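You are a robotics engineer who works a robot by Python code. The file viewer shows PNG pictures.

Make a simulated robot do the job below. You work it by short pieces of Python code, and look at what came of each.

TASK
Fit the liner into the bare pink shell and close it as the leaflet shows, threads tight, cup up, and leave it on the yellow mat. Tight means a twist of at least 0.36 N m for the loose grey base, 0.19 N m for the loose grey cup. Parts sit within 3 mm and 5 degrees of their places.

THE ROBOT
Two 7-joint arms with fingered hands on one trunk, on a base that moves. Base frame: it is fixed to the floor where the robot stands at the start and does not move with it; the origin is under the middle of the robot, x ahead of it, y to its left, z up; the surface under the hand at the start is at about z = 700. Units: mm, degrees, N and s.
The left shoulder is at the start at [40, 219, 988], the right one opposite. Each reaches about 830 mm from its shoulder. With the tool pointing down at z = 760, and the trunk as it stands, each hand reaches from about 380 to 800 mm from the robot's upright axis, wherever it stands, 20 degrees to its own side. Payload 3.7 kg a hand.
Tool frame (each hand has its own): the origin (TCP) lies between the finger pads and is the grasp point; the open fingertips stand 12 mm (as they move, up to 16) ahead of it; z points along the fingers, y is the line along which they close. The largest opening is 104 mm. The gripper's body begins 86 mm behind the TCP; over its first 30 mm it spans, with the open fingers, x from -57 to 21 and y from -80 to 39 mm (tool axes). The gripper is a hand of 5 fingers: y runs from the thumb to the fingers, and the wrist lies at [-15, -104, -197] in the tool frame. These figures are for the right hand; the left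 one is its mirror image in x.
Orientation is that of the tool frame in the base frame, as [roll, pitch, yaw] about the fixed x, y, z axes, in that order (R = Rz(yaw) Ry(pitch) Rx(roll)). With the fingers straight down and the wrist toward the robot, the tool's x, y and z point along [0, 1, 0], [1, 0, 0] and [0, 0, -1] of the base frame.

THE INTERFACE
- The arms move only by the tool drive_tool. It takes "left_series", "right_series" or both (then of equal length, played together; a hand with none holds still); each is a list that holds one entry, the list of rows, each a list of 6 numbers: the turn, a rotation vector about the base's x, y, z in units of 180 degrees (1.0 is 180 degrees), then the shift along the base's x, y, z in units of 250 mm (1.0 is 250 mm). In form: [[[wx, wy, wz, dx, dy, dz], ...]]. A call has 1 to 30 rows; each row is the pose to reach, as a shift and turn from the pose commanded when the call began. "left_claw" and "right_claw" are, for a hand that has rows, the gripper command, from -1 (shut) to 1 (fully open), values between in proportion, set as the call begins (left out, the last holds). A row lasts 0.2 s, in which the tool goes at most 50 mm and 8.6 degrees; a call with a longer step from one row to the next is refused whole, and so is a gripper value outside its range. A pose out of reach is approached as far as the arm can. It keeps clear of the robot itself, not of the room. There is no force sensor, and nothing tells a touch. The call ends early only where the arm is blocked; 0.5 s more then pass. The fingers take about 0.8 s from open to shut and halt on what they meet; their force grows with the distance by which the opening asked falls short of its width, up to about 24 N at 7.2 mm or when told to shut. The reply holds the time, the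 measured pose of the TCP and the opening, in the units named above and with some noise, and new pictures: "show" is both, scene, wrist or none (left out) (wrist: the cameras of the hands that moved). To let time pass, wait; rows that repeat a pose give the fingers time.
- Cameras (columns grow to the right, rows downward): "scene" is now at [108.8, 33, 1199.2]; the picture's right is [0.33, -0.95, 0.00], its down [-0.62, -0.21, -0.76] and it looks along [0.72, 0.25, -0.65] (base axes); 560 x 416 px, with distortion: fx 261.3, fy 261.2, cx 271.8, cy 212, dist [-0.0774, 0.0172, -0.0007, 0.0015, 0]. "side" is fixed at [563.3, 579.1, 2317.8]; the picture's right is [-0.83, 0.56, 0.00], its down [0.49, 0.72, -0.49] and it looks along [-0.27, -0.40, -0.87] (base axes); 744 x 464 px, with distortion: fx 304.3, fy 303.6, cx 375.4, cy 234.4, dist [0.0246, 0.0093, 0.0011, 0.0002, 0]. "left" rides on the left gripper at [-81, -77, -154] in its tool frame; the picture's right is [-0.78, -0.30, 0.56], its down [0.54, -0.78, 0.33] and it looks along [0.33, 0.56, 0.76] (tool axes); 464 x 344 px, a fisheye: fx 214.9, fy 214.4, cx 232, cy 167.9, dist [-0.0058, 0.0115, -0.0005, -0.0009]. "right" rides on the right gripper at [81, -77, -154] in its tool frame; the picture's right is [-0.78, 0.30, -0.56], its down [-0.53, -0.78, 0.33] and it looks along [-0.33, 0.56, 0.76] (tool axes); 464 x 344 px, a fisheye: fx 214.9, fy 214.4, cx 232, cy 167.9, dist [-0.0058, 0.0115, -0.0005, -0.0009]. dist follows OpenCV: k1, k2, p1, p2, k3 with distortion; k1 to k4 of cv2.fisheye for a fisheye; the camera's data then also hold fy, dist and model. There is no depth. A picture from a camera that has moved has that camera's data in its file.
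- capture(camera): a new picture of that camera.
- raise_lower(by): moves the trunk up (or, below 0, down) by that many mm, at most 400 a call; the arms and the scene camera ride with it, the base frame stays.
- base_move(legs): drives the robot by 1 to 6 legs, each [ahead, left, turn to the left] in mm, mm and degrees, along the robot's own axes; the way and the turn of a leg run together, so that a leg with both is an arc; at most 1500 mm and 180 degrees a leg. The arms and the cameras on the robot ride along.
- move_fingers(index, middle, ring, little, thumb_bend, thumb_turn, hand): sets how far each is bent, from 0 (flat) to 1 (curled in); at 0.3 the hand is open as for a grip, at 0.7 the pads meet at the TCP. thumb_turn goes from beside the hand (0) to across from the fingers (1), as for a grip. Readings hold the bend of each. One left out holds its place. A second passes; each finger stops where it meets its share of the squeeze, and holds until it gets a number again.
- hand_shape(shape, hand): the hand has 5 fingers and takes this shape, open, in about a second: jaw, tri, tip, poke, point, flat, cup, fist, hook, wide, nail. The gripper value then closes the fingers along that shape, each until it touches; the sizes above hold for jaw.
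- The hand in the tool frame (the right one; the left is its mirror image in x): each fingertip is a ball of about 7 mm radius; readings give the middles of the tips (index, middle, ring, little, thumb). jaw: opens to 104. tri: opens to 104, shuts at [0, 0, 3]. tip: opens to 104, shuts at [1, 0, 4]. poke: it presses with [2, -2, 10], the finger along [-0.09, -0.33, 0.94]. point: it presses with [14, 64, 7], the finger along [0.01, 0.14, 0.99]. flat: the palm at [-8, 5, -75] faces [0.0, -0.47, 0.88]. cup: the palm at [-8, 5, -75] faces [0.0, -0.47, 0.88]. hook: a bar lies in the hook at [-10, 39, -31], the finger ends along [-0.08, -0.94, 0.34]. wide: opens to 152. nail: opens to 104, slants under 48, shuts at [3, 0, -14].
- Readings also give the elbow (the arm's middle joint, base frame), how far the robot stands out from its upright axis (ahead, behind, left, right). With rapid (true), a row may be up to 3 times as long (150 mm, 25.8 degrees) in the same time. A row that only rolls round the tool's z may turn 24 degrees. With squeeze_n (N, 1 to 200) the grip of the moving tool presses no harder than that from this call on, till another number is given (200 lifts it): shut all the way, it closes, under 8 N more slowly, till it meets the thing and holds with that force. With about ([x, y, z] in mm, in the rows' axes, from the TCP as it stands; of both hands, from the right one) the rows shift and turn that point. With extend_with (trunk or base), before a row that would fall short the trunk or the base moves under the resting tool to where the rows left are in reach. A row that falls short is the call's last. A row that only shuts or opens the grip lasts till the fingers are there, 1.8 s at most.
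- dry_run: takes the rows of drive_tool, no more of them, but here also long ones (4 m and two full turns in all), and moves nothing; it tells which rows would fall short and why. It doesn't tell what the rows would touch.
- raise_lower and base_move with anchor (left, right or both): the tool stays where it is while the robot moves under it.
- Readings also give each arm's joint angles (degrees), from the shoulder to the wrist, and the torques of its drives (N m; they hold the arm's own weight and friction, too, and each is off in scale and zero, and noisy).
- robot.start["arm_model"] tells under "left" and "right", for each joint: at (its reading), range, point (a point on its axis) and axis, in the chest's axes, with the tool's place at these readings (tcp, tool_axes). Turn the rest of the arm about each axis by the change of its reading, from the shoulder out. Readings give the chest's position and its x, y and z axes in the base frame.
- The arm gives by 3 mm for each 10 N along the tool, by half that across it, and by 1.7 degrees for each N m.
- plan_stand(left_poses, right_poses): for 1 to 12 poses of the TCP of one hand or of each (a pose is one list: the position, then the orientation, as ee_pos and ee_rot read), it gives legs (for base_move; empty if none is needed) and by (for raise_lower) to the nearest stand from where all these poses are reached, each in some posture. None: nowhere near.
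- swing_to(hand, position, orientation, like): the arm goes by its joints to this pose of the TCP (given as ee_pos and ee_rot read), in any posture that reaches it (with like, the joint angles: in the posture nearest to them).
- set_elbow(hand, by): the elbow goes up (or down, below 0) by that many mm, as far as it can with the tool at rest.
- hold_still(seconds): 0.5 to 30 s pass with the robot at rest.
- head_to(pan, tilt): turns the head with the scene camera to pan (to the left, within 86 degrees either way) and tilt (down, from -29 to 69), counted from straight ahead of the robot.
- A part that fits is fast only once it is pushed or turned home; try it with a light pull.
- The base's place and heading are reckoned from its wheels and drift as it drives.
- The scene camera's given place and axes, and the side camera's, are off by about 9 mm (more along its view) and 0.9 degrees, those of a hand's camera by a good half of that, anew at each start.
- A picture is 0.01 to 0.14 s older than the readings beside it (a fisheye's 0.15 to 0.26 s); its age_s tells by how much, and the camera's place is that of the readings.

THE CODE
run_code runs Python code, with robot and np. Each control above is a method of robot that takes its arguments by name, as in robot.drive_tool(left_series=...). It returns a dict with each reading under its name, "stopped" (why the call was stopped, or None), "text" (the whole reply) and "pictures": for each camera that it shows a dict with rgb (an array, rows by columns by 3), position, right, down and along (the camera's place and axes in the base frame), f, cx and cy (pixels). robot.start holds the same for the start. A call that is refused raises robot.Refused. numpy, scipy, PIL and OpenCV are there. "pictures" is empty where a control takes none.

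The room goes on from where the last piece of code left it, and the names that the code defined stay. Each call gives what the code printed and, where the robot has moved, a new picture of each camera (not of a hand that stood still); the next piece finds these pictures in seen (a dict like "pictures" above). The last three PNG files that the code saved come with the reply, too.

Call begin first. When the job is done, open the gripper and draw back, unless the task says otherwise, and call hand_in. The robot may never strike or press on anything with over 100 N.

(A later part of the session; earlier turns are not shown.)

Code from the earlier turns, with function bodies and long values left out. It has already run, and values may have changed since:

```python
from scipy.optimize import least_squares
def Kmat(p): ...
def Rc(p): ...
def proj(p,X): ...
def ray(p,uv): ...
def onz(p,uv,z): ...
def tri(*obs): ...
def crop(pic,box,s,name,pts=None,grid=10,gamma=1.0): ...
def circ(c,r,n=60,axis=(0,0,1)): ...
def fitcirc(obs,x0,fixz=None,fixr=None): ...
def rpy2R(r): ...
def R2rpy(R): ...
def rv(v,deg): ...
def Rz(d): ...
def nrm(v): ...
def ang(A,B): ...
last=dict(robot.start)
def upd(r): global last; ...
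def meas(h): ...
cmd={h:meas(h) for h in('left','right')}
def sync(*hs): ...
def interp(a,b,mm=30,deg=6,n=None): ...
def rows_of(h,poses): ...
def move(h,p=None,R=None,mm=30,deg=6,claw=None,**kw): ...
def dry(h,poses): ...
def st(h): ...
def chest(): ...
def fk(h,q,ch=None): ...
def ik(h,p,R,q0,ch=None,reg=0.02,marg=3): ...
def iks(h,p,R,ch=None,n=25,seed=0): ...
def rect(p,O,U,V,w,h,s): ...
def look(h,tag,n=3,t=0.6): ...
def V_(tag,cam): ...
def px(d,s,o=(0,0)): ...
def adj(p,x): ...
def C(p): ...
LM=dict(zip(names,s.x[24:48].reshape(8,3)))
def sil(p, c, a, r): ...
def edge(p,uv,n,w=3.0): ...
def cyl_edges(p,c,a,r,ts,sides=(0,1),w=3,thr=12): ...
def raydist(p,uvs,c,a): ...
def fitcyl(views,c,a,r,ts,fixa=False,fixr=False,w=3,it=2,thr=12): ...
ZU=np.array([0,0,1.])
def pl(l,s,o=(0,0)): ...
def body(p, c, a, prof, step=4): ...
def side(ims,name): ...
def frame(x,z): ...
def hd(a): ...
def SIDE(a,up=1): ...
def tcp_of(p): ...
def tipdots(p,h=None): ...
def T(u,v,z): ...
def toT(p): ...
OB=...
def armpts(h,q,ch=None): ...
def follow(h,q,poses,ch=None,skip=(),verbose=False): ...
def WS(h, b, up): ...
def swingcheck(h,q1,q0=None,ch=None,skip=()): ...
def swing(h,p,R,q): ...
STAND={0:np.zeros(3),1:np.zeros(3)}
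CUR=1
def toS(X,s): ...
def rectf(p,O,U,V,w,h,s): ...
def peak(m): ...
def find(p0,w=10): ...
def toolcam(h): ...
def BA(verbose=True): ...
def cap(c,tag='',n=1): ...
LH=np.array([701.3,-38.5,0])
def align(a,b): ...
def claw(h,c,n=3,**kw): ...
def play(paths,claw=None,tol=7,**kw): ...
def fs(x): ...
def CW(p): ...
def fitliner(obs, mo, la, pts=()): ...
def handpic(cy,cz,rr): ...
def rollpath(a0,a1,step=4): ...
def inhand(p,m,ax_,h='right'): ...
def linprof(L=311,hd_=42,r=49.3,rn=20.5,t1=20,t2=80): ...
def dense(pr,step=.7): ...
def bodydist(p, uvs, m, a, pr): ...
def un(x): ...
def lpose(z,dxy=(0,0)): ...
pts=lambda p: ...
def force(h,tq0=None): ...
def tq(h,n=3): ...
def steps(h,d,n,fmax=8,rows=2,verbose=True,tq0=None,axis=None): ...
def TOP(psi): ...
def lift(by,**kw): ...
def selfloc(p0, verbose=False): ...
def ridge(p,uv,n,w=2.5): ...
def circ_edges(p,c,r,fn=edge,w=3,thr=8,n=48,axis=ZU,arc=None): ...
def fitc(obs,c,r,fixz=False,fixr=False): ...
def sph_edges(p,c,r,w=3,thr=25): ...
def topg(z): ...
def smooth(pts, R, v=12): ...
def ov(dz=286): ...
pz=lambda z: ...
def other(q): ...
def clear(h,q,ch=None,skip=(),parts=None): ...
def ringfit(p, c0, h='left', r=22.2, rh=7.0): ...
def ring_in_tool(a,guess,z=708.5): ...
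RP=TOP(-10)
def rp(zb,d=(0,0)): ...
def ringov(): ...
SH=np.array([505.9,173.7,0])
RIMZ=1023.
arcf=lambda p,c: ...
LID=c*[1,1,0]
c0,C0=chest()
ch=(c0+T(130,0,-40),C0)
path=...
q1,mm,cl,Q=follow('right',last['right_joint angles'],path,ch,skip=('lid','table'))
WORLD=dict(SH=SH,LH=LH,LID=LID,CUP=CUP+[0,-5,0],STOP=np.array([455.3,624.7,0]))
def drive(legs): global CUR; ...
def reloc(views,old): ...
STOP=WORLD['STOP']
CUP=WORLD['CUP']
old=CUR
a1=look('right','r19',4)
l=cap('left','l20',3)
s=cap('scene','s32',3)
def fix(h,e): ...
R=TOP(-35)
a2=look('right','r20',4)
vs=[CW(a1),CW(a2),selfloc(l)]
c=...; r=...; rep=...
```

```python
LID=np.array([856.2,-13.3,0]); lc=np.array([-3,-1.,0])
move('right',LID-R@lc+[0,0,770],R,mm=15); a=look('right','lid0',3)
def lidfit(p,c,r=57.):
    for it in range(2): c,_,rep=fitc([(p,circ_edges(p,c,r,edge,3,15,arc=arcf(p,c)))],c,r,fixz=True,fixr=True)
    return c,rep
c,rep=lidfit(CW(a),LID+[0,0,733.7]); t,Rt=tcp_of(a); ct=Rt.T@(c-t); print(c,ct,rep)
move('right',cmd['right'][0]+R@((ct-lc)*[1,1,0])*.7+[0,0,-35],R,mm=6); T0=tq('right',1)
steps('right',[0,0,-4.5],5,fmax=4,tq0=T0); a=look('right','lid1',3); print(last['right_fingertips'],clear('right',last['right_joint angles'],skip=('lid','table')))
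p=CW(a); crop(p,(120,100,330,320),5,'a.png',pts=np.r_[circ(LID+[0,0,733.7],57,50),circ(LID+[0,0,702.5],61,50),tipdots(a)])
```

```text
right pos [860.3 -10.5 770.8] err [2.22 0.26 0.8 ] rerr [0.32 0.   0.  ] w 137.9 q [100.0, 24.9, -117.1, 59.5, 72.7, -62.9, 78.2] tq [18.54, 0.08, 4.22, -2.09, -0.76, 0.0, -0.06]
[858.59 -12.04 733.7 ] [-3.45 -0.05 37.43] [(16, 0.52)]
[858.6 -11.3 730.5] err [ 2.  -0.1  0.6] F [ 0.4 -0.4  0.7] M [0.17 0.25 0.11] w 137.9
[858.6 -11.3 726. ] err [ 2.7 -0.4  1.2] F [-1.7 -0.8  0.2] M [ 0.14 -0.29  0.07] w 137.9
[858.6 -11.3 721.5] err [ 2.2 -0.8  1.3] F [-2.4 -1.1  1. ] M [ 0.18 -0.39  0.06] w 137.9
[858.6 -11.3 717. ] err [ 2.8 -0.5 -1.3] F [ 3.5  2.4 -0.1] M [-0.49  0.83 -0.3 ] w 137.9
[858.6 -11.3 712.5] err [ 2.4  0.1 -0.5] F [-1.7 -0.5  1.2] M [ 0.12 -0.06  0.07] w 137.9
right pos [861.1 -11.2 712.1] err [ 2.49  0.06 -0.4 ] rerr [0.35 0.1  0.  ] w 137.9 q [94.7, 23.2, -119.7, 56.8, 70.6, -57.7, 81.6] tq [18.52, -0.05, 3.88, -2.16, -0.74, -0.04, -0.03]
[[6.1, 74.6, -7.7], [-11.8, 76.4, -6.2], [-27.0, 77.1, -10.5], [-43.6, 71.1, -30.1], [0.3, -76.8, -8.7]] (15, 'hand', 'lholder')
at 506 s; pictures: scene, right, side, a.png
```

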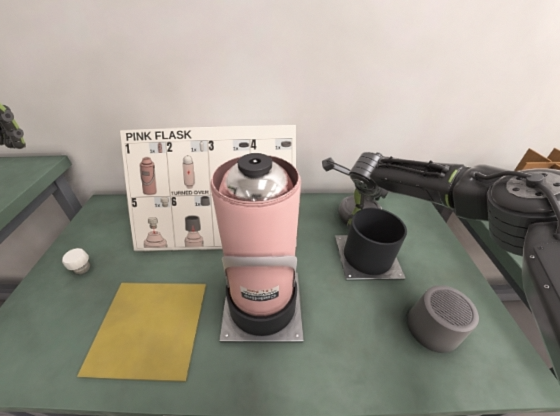

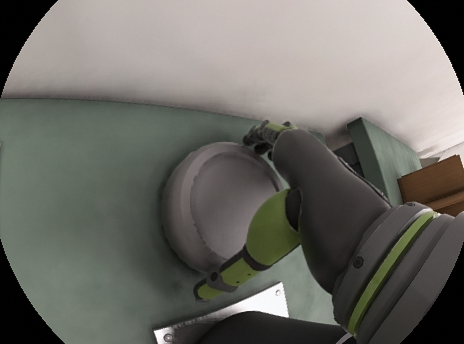

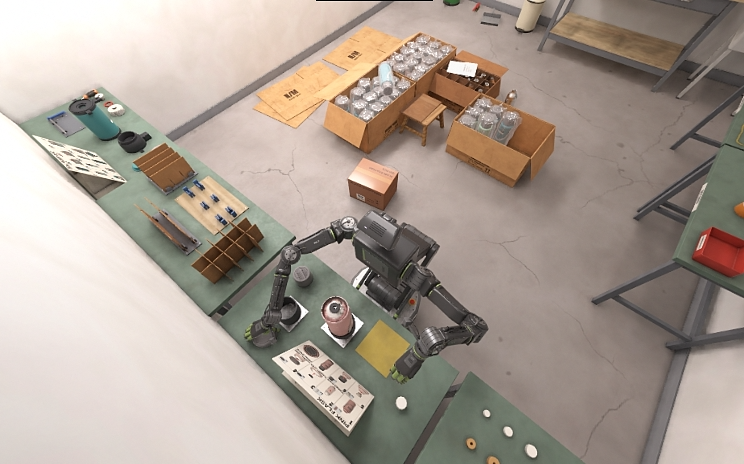

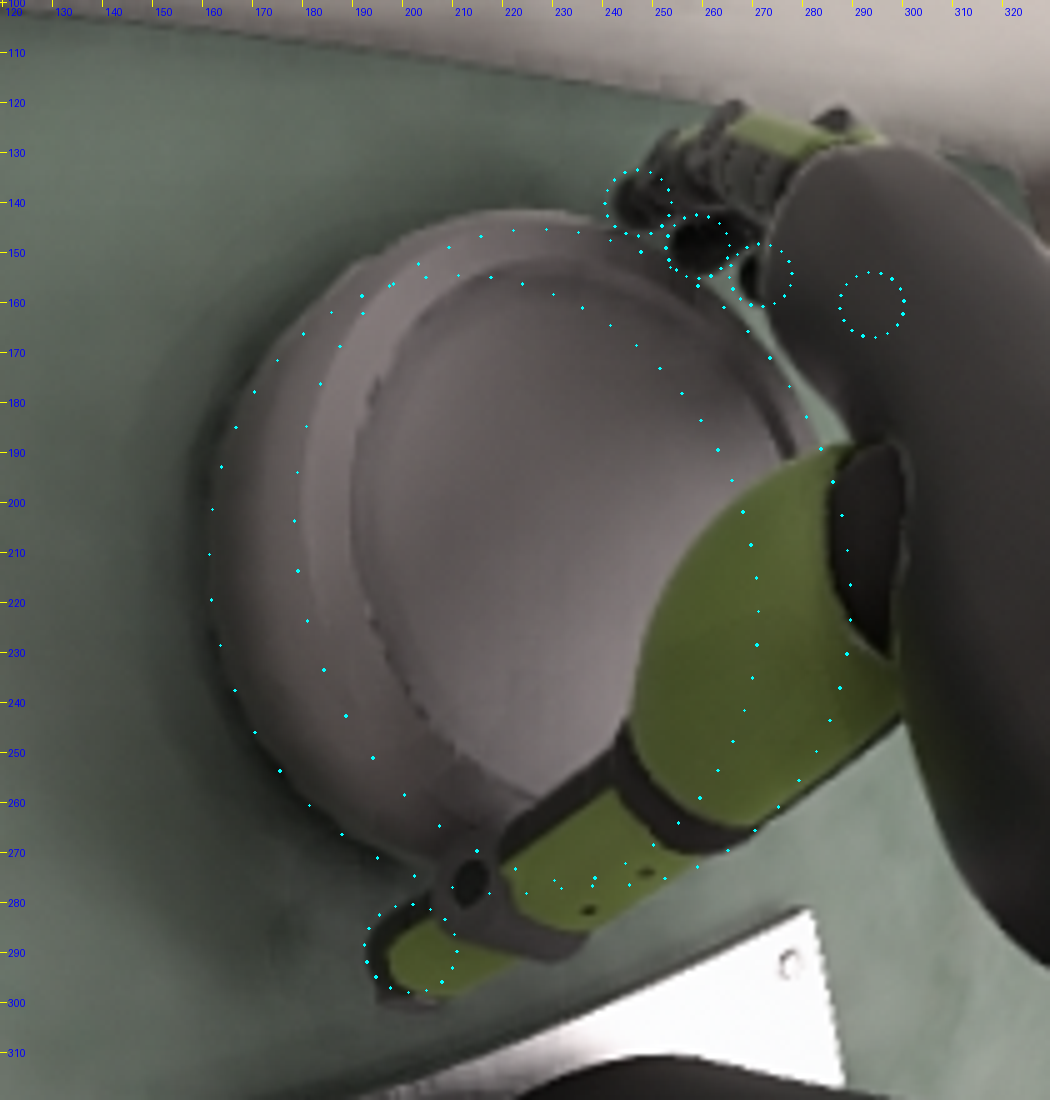

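```python
fix('right',[2.3,-.3,0])
claw('right',126/76-1,n=3,squeeze_n=14)
def fingers(h,b,**kw):
    upd(robot.move_fingers(index=b,middle=b,ring=b,hand=h,**kw)); print(h,'w',last[h+'_width'],last[h+'_fingertips'])
fingers('right',.45,little=.1); print(force('right',T0))
move('right',cmd['right'][0]+[0,0,15],mm=4); a=look('right','lid2',3); print(last['right_fingertips'],force('right',T0))
q=ringfit(a,None,'right'); ct=np.array([-3,-2.,-21.5])
crop(q,(120,100,330,320),5,'a.png',pts=np.r_[circ(ct,57,50),circ(ct,48,50),circ(ct+[0,0,31.5],61,50)])
```

```text
right w 126.5 tips [[6.5, 69.3, -4.7], [-11.4, 69.7, -2.3], [-26.8, 67.7, -4.5], [-43.4, 64.3, -24.2], [0.4, -65.1, -3.1]] bend [0.25, 0.25, 0.26, 0.21, 0.01, 1.0]
right w 119.1 [[7.4, 66.3, -3.5], [-12.0, 63.2, -1.0], [-29.7, 56.5, -0.7], [-48.5, 62.6, -23.7], [2.1, -67.7, -2.7]]
[-0.28  0.83  2.36 -0.13 -0.31 -0.04]
right pos [861.  -11.1 727.7] err [0.09 0.46 0.2 ] rerr [0.13 0.06 0.1 ] w 119.1 q [96.2, 23.9, -119.0, 57.8, 71.1, -59.2, 80.7] tq [18.68, -0.17, 4.12, -2.21, -0.77, 0.01, -0.05]
[[7.4, 66.3, -3.5], [-13.4, 64.0, -0.4], [-29.7, 56.5, -0.7], [-48.0, 64.2, -24.4], [2.1, -67.7, -2.7]] [ 0.83  0.61 -0.48 -0.13  0.16 -0.09]
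at 510 s; pictures: scene, right, side, a.png
```

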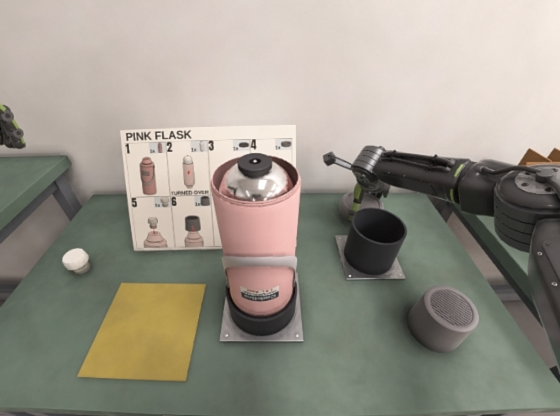

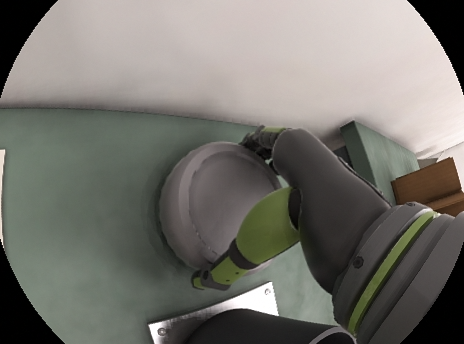

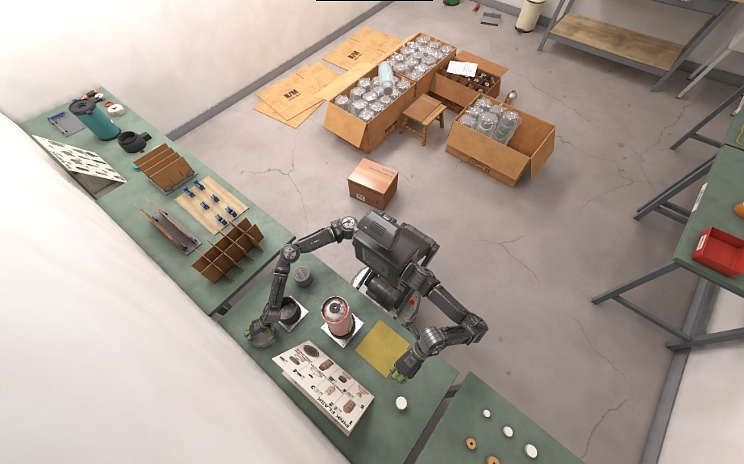

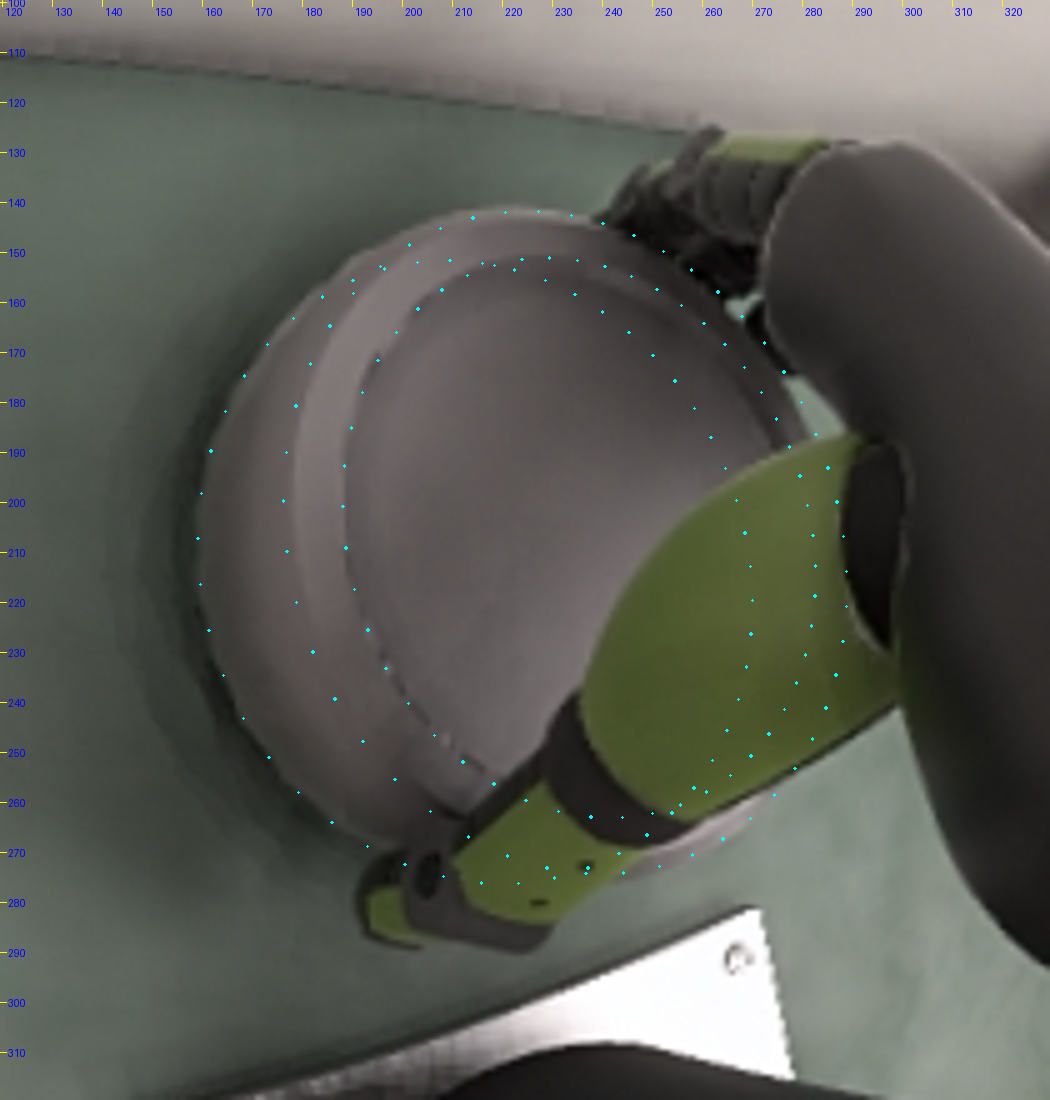

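```python
LT=np.array([-3,-2.,-21.5])
move('right',cmd['right'][0]+[0,0,150],mm=14); move('right',T(660,-240,960),TOP(0),mm=25,deg=5)
old=CUR; drive([[-155,0,0]]); lift(75); upd(robot.head_to(pan=0,tilt=33))
l=look('left','l21',3); s=cap('scene','s33',3); a=look('right','r21',3); reloc([l,s,a],old); print(toT(SH),last['right_fingertips'])
for b in(-15,-30,-45):
    Rg=WS('left',b,1); pg=SH+[0,0,912]-Rg@[0,0,3]; pre=pg-100*Rg[:,2]
    for q0 in([100,45,-124,100,-35,-45,-140],[80,45,-100,100,-25,-45,-160]):
        q,e,pts=ik('left',pre,Rg,q0); q1,mm,cl,Q=follow('left',q,interp((pre,Rg),(pg,Rg)),skip=('shell',)); print(b,round(e,1),q.round(),Q[-1].round(),round(mm),cl,toT(pts[3]).round())
```

```text
['robot x, y, heading: [-16.7, -3.0, 16.6]', 'stands out: [607.0, 426.0, 586.0, 529.0]']
left pos [ 253.8  472.6 1061.3] err [-3.92  0.76  0.8 ] rerr [-0.09 -0.11  0.4 ] w 74.4 q [137.3, 76.1, -91.8, 102.1, 99.5, -95.1, 19.2] tq [6.85, -8.69, 5.56, -1.71, -0.25, 0.77, 0.03]
right pos [555.7 -80.2 957.8] err [-0.23  1.05 -2.2 ] rerr [-0.03  0.1   0.1 ] w 119.1 q [126.3, 51.6, -107.7, 101.8, 85.8, -72.1, 50.7] tq [12.51, -3.95, 6.08, -2.31, -0.68, 0.36, -0.05]
dz 73.59999999999991 [-306.0, 165.0]
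left pos [ 253.7  472.5 1133.2] err [-4.02  0.66 -0.9 ] rerr [-0.09 -0.11  0.4 ] w 74.4 q [137.1, 76.2, -91.6, 102.1, 99.5, -95.2, 19.1] tq [6.89, -8.91, 5.54, -1.71, -0.25, 0.76, 0.04]
right pos [ 557.6  -80.  1032.7] err [ 1.67  1.25 -0.9 ] rerr [-0.03  0.1   0.1 ] w 119.1 q [126.4, 51.6, -107.9, 101.8, 85.9, -72.0, 50.7] tq [12.57, -3.34, 6.07, -2.38, -0.69, 0.38, -0.05]
left pos [ 253.7  472.5 1133.3] err [-4.02  0.66 -0.8 ] rerr [-0.09 -0.11  0.4 ] w 74.4 q [137.1, 76.1, -91.6, 102.1, 99.5, -95.2, 19.1] tq [6.95, -8.5, 5.54, -1.7, -0.25, 0.77, 0.04]
right pos [ 557.5  -80.  1032.8] err [ 1.57  1.25 -0.8 ] rerr [-0.03  0.1   0.1 ] w 119.1 q [126.4, 51.6, -107.9, 101.8, 85.9, -72.0, 50.7] tq [12.62, -3.77, 5.99, -2.32, -0.68, 0.36, -0.05]
stand [ 0.6  -2.96 -0.18] was [ 0.87 -3.1  -0.31] [26, 19, 7]
[535.01  18.19   0.  ] [[7.4, 66.3, -3.5], [-13.4, 64.0, -0.4], [-29.7, 56.5, -0.7], [-48.5, 65.0, -24.2], [2.1, -67.7, -2.7]]
-15 0.0 [  88.   48. -129.  129.  -37.  -77. -150.] [  87.   31. -122.  114.  -26.  -76. -150.] 18 (138, 'fore', 'table') [ 250.  440. 1050.]
-15 0.0 [  68.   54. -105.  129.  -39.  -67. -162.] [  70.   37. -102.  114.  -30.  -68. -165.] 7 (138, 'fore', 'table') [209. 463. 990.]
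-30 0.1 [  91.   57. -128.  119.  -54.  -48. -134.] [  89.   38. -123.  111.  -40.  -54. -140.] 20 (138, 'fore', 'table') [ 213.  472. 1060.]
-30 0.2 [  69.   62. -100.  119.  -52.  -37. -146.] [  71.   44. -101.  111.  -39.  -44. -156.] 16 (138, 'fore', 'table') [ 179.  487. 1005.]
-45 0.1 [  89.   57. -121.  103.  -92.  -32.  -96.] [  85.   43. -116.  102.  -67.  -33. -119.] 28 (133, 'fing', 'leaflet') [ 211.  474. 1053.]
-45 0.2 [  62.   61.  -86.  103. -110.  -17.  -89.] [  59.   46.  -82.  102.  -63.  -14. -140.] 32 (133, 'fing', 'leaflet') [178. 483. 988.]
at 522 s; pictures: scene, right, left, side
```

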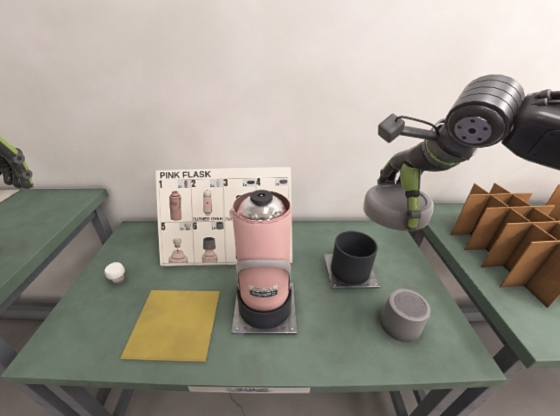

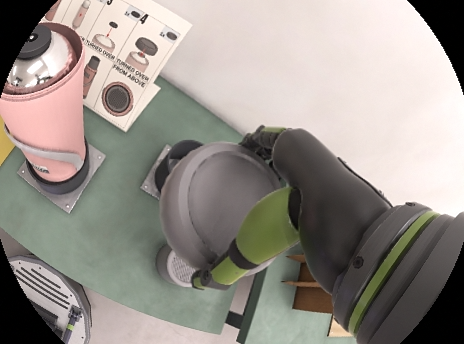

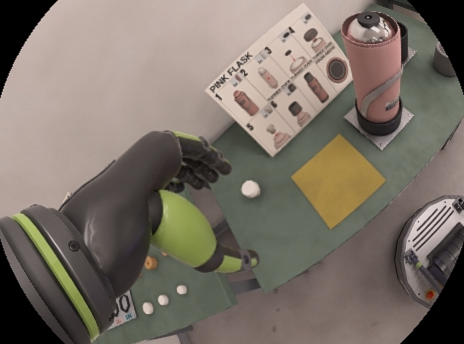

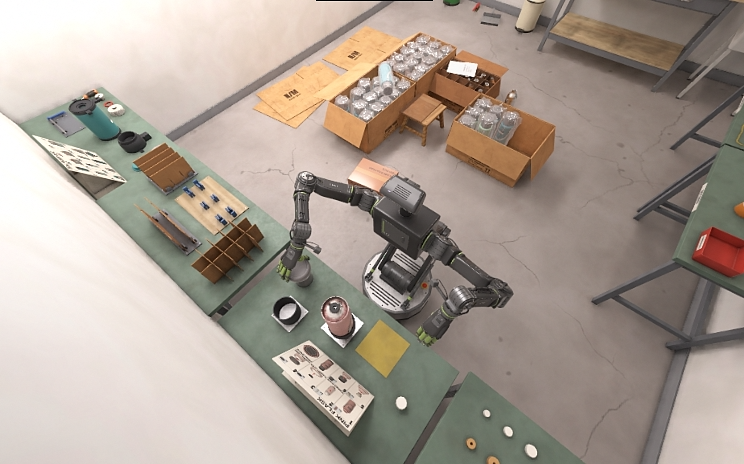

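```python
fix('left',[-3.5,.6,0]); fix('right',[1,1,-1])
RG=WS('left',-25,1); pa=T(520,270,1040)
q,e,pts=ik('left',pa,RG,[105,60,-125,110,-40,-50,-140]); print(q,e); swingcheck('left',q)
```

```text
[ 112.82   83.22 -123.02  115.4   -58.95  -12.5  -122.47] 0.28127781370347116
0.0 [ 383.  376. 1134.] (284, 'fing', 'shell')
0.12 [ 441.  439. 1123.] (307, 'fing', 'tableL')
0.25 [ 483.  497. 1134.] (292, 'fing', 'tableL')
0.38 [ 513.  529. 1163.] (304, 'cam', 'tableL')
0.5 [ 534.  523. 1196.] (268, 'cam', 'tableL')
0.62 [ 549.  478. 1212.] (270, 'cam', 'tableL')
0.75 [ 554.  406. 1194.] (261, 'fore', 'tableL')
0.88 [ 546.  329. 1135.] (236, 'fing', 'shell')
1.0 [ 520.  270. 1040.] (167, 'fing', 'shell')
at 522 s; pictures: none, as the robot has not moved
```

```python
pa=T(490,210,1040); q,e,pts=ik('left',pa,RG,[105,60,-125,110,-40,-50,-140]); print(q,e)
print(min(clear('left',np.array(last['left_joint angles'])*(1-t)+q*t) for t in np.linspace(0,1,15)))
swing('left',pa,RG,q); claw('left',1,n=4)
pg=SH+[0,0,912]-RG@[0,0,3]; pre=pg-100*RG[:,2]
move('left',pre+[0,0,20]-30*RG[:,2],RG,mm=20); move('left',pre,RG,mm=15); l=look('left','l22',3); print(last['left_elbow'])
s=cap('scene','s34',3); a=cap('right','r22',3)
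vs=[selfloc(s,True),selfloc(a,True),CW(l)]
print(fitcyl(vs,SH+[0,0,960],ZU,60,np.arange(-45,45,8),w=3,it=2,fixr=True))
p=CW(l); crop(p,(0,0,464,344),3,'a.png',pts=np.r_[body(p,SH,ZU,[(770,60),(1015,60)],6),circ(SH+[0,0,RIMZ],56.9,40)],grid=20)
p=vs[0]; crop(p,(200,180,320,340),6,'b.png',pts=np.r_[[SH+T(-62,0,z) for z in range(860,921,10)],circ(SH+[0,0,RIMZ],56.9,40)])
```

```text
[ 118.77   80.24 -130.63  127.27  -33.58  -24.26 -147.77] 0.03973483360642334
(129, 'fing', 'shell')
code77:4: UserWarning: Gimbal lock detected. Setting third angle to zero since it is not possible to uniquely determine all angles.
  swing('left',pa,RG,q); claw('left',1,n=4)
left pos [ 406.8  344.7 1039.1] err [-0.39  0.61 -0.9 ] rerr [0.1  0.01 0.  ] w 74.4 q [112.4, 80.7, -123.5, 127.3, -31.2, -23.7, -150.9] tq [7.45, -3.85, 7.14, 0.01, -0.59, -0.61, -0.02]
left w 151.2 tips [[-5.3, 82.0, -13.8], [11.3, 83.1, -13.1], [28.1, 83.0, -16.9], [45.2, 76.2, -36.4], [0.0, -84.5, -15.3]] bend [0.14, 0.16, 0.13, 0.01, 0.0, 1.0]
left pos [433.3 245.1 911.8] err [-0.18 -1.55 -0.2 ] rerr [-0.09 -0.04 -0.1 ] w 151.2 q [85.6, 55.9, -123.7, 122.7, -47.6, -55.1, -143.5] tq [10.79, 0.77, 6.02, 1.72, -0.86, -0.66, -0.1]
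[64.8, 511.7, 1045.1]
s34 15 [-0.08  0.27  0.66 -0.03  0.01  0.03]
r22 7 [ 0.8   0.73  0.46 -0.05  0.11 -0.02]
(array([505.44, 172.14, 960.  ]), array([-0.01, -0.  ,  1.  ]), 60, [(24, 1.32), (15, 0.28), (18, 0.21)])
at 531 s; pictures: scene, left, side, a.png, b.png
```

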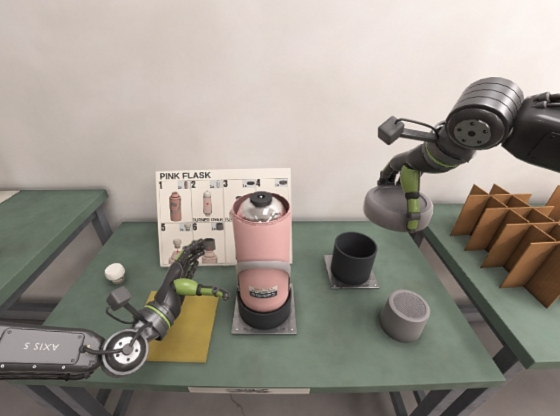

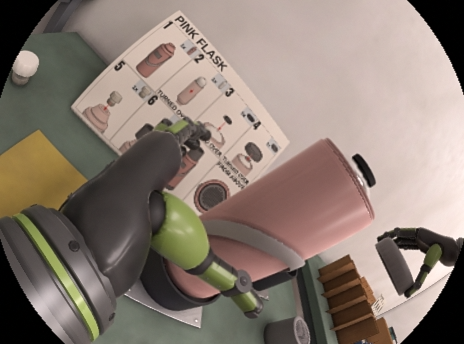

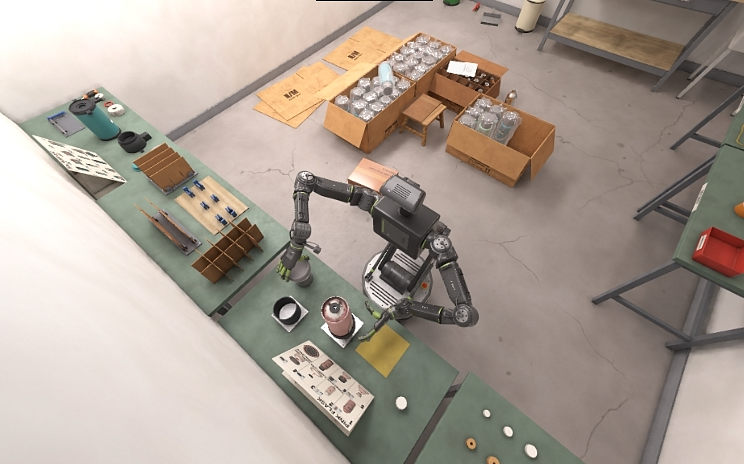

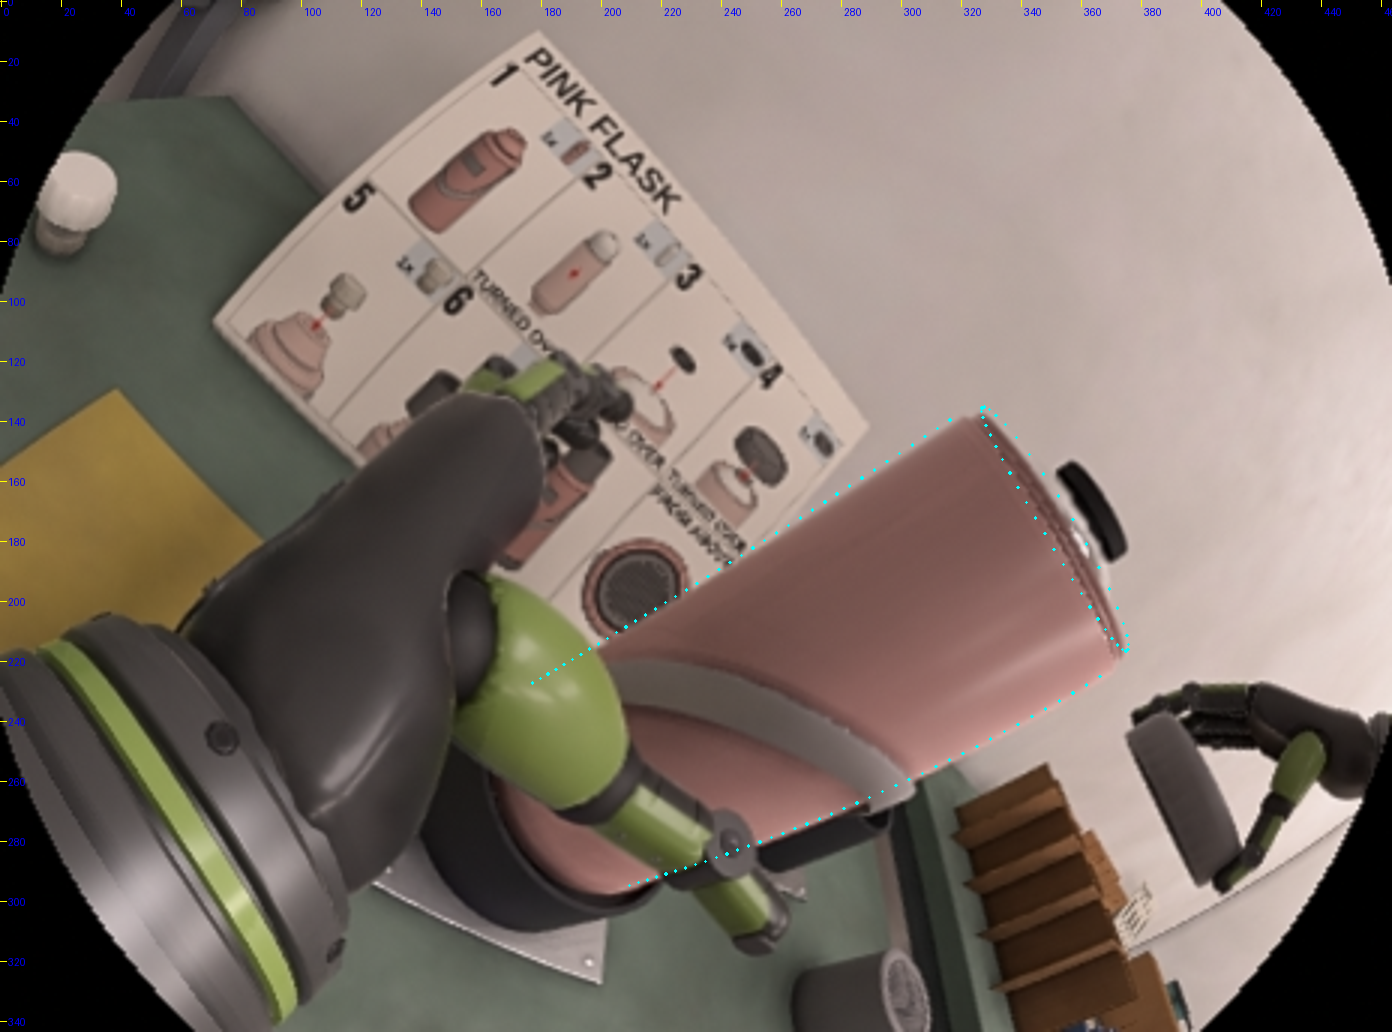

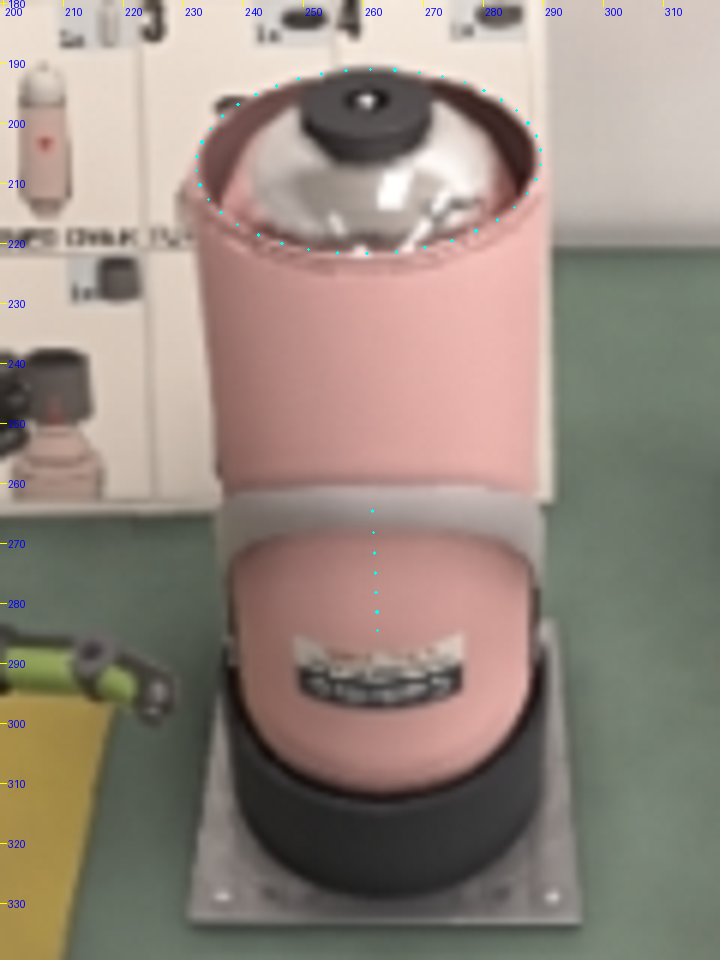

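```python
SH=np.array([505.9,172.5,0]); gc=np.array([0,-1.5,4.5])
pg=SH+[0,0,946]-RG@gc
move('left',pg-90*RG[:,2],RG,mm=12); move('left',pg-20*RG[:,2],RG,mm=12); claw('left',136/76-1,n=3); TL0=tq('left',1)
steps('left',5*RG[:,2],4,fmax=5,tq0=TL0)
claw('left',124/76-1,n=4,squeeze_n=20); TL0=tq('left',2); l0=cap('left','l23',3)
fingers('left',.27,little=.25); fingers('left',.45,little=.45); print(force('left',TL0)); l=look('left','l24',3)
ims=[]
for x in(l0,l):
    p=CW(x); ims.append(crop(p,(120,60,420,344),3,None,pts=np.r_[body(p,SH,ZU,[(770,60),(1015,60)],6),circ(SH+[0,0,RIMZ],56.9,40)],grid=20))
side(ims,'a.png')
```

```text
left w 136.3 tips [[-6.2, 75.3, -8.0], [11.2, 74.8, -6.3], [27.6, 76.1, -9.5], [43.1, 71.3, -29.9], [-0.5, -75.7, -8.2]] bend [0.21, 0.21, 0.19, 0.1, 0.0, 1.0]
[493.2 187.3 946. ] err [0.6 1.  0.5] F [ 1.3  0.3 -1.4] M [-0.12 -0.37 -0.27] w 136.3
[496.7 183.8 946. ] err [ 2.6 -0.4  0.9] F [-1.1  0.4  0.1] M [-0.01  0.02 -0.14] w 136.3
[500.2 180.3 946. ] err [ 0.1 -0.1  0.5] F [ 1.9 -2.  -2.5] M [-0.24 -0.66  0.19] w 136.3
[503.8 176.7 946. ] err [ 1.7 -0.9  0.4] F [ 0.1 -0.3 -0.8] M [-0.1  -0.2  -0.03] w 136.3
left w 124.5 tips [[-6.3, 68.7, -4.1], [11.8, 68.9, -1.9], [27.8, 69.7, -6.1], [42.8, 65.2, -25.8], [-0.1, -70.2, -3.3]] bend [0.25, 0.25, 0.23, 0.18, 0.0, 0.99]
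left w 116.6 [[-6.8, 60.9, 1.6], [10.2, 64.3, 2.8], [28.4, 64.0, -0.4], [45.0, 61.1, -21.8], [-0.1, -70.2, -3.3]]
left w 116.6 [[-6.0, 58.8, 3.0], [11.1, 54.6, 4.6], [27.8, 54.2, 1.2], [44.4, 49.2, -14.6], [-2.6, -71.5, -5.1]]
[1.33 5.1  1.61 0.65 0.07 0.08]
left pos [504.9 181.1 945.7] err [ 1.12  4.36 -0.3 ] rerr [ 0.99 -0.68  0.4 ] w 115.4 q [91.2, 38.9, -119.0, 115.8, -29.8, -59.1, -150.4] tq [12.42, -3.4, 6.86, 3.24, -1.07, 0.61, 0.47]
at 545 s; pictures: scene, left, side, a.png
```

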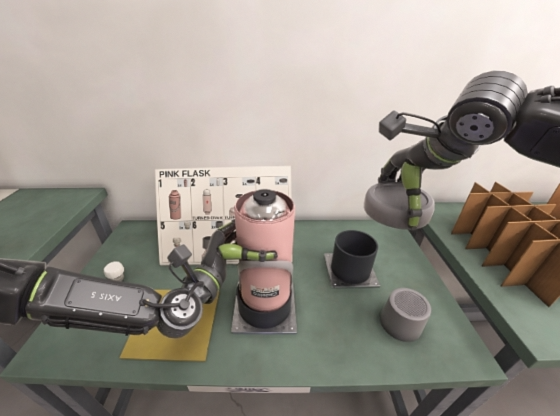

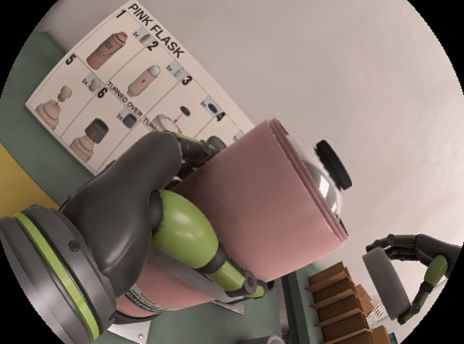

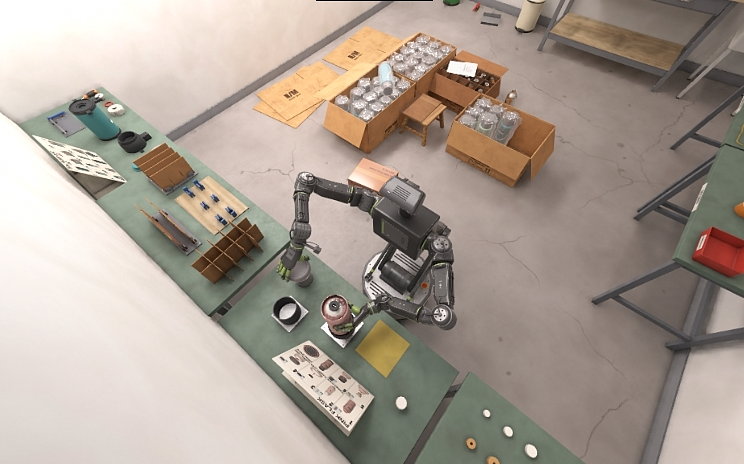

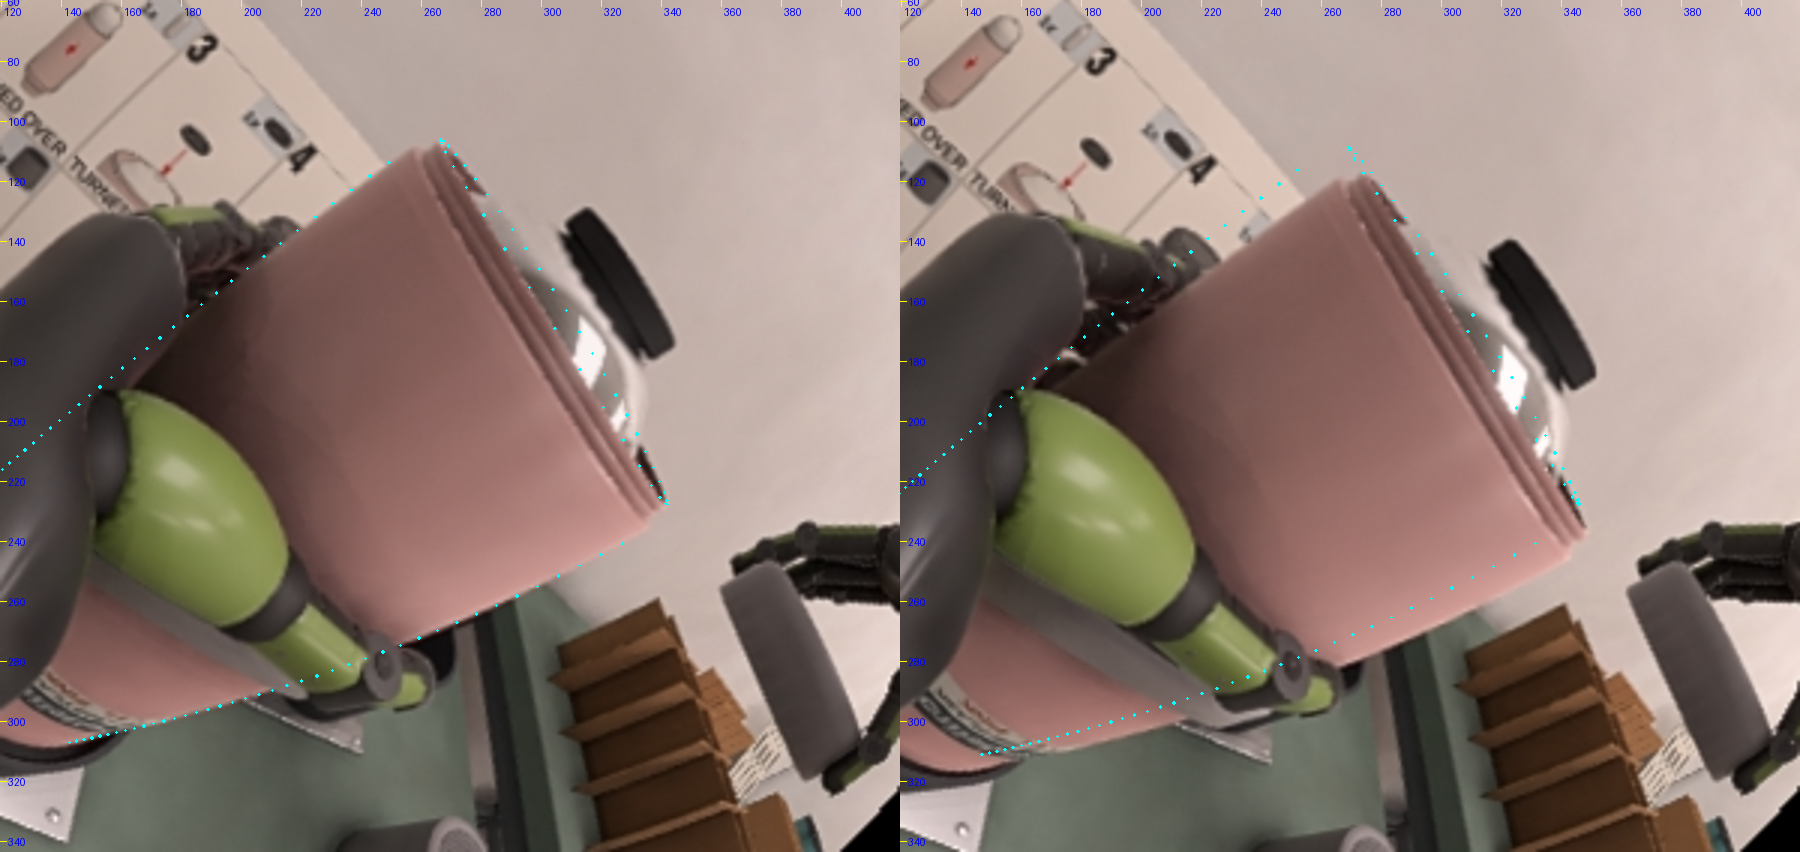

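```python
fingers('left',.3,little=.25); fingers('left',.24,little=.15); claw('left',136/76-1,n=4); st('left')
def shellfit(views,c,tilt=True):
    vs=[selfloc(v) for v in views]; c=np.array([c[0],c[1],RIMZ]); r=56.9
    for it in range(3): c,r,rep=fitc([(p,circ_edges(p,c,r,ridge,4.5 if it==0 else 3,4)) for p in vs],c,r,fixr=True)
    return c,rep
def shell_in_left(l,guess=(0,4.5),ts=np.arange(-62,-15,5)):
    q=ringfit(l,None,'left'); return fitcyl([q],[0,guess[0],guess[1]],[1,0,0],60,ts,fixr=True,fixa=True,w=7,it=3,thr=10)
l=look('left','l25',3); s=cap('scene','s35',3); a=cap('right','r23',3)
print(shellfit([s,a],SH)); print(shell_in_left(l0),shell_in_left(V_('l24','left'),(-6,12)),shell_in_left(l))
crop(s,(200,180,320,340),6,'b.png')
```

```text
left w 115.7 [[-8.3, 58.6, 2.9], [11.3, 59.3, 3.7], [28.7, 58.4, 0.1], [47.2, 56.9, -19.2], [-1.8, -70.6, -4.5]]
left w 122.6 [[-8.1, 66.0, 0.2], [11.4, 70.0, 3.2], [29.2, 68.0, -3.2], [44.4, 60.6, -20.9], [-1.8, -70.6, -4.5]]
left w 140.5 tips [[-6.1, 74.8, -8.1], [10.6, 74.7, -5.2], [27.7, 76.1, -10.6], [43.2, 70.6, -28.4], [1.3, -78.2, -10.5]] bend [0.2, 0.21, 0.19, 0.12, 0.0, 1.0]
left pos [504.  176.9 946.2] err [0.22 0.16 0.2 ] rerr [-0.1  -0.03 -0.2 ] w 140.5 q [91.2, 39.0, -118.7, 116.0, -29.3, -58.4, -149.6] tq [12.98, 0.14, 6.57, -0.49, -0.77, -0.78, -0.11]
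left pos [504.2 177.2 946. ] err [0.42 0.46 0.  ] rerr [-0.1  -0.03 -0.2 ] w 141.2 q [91.2, 39.0, -118.7, 116.0, -29.4, -58.4, -149.6] tq [13.18, 0.23, 6.81, 0.01, -0.88, -0.61, -0.1]
(array([ 504.52,  170.52, 1023.16]), [(48, 0.48), (29, 0.09)])
(array([ 0.  , -0.81,  4.83]), array([1., 0., 0.]), 60, [(19, 0.11)]) (array([  0.  , -10.19,   9.99]), array([1., 0., 0.]), 60, [(19, 0.12)]) (array([ 0.  , -4.  ,  6.82]), array([1., 0., 0.]), 60, [(18, 0.04)])
at 550 s; pictures: scene, left, side, b.png
```

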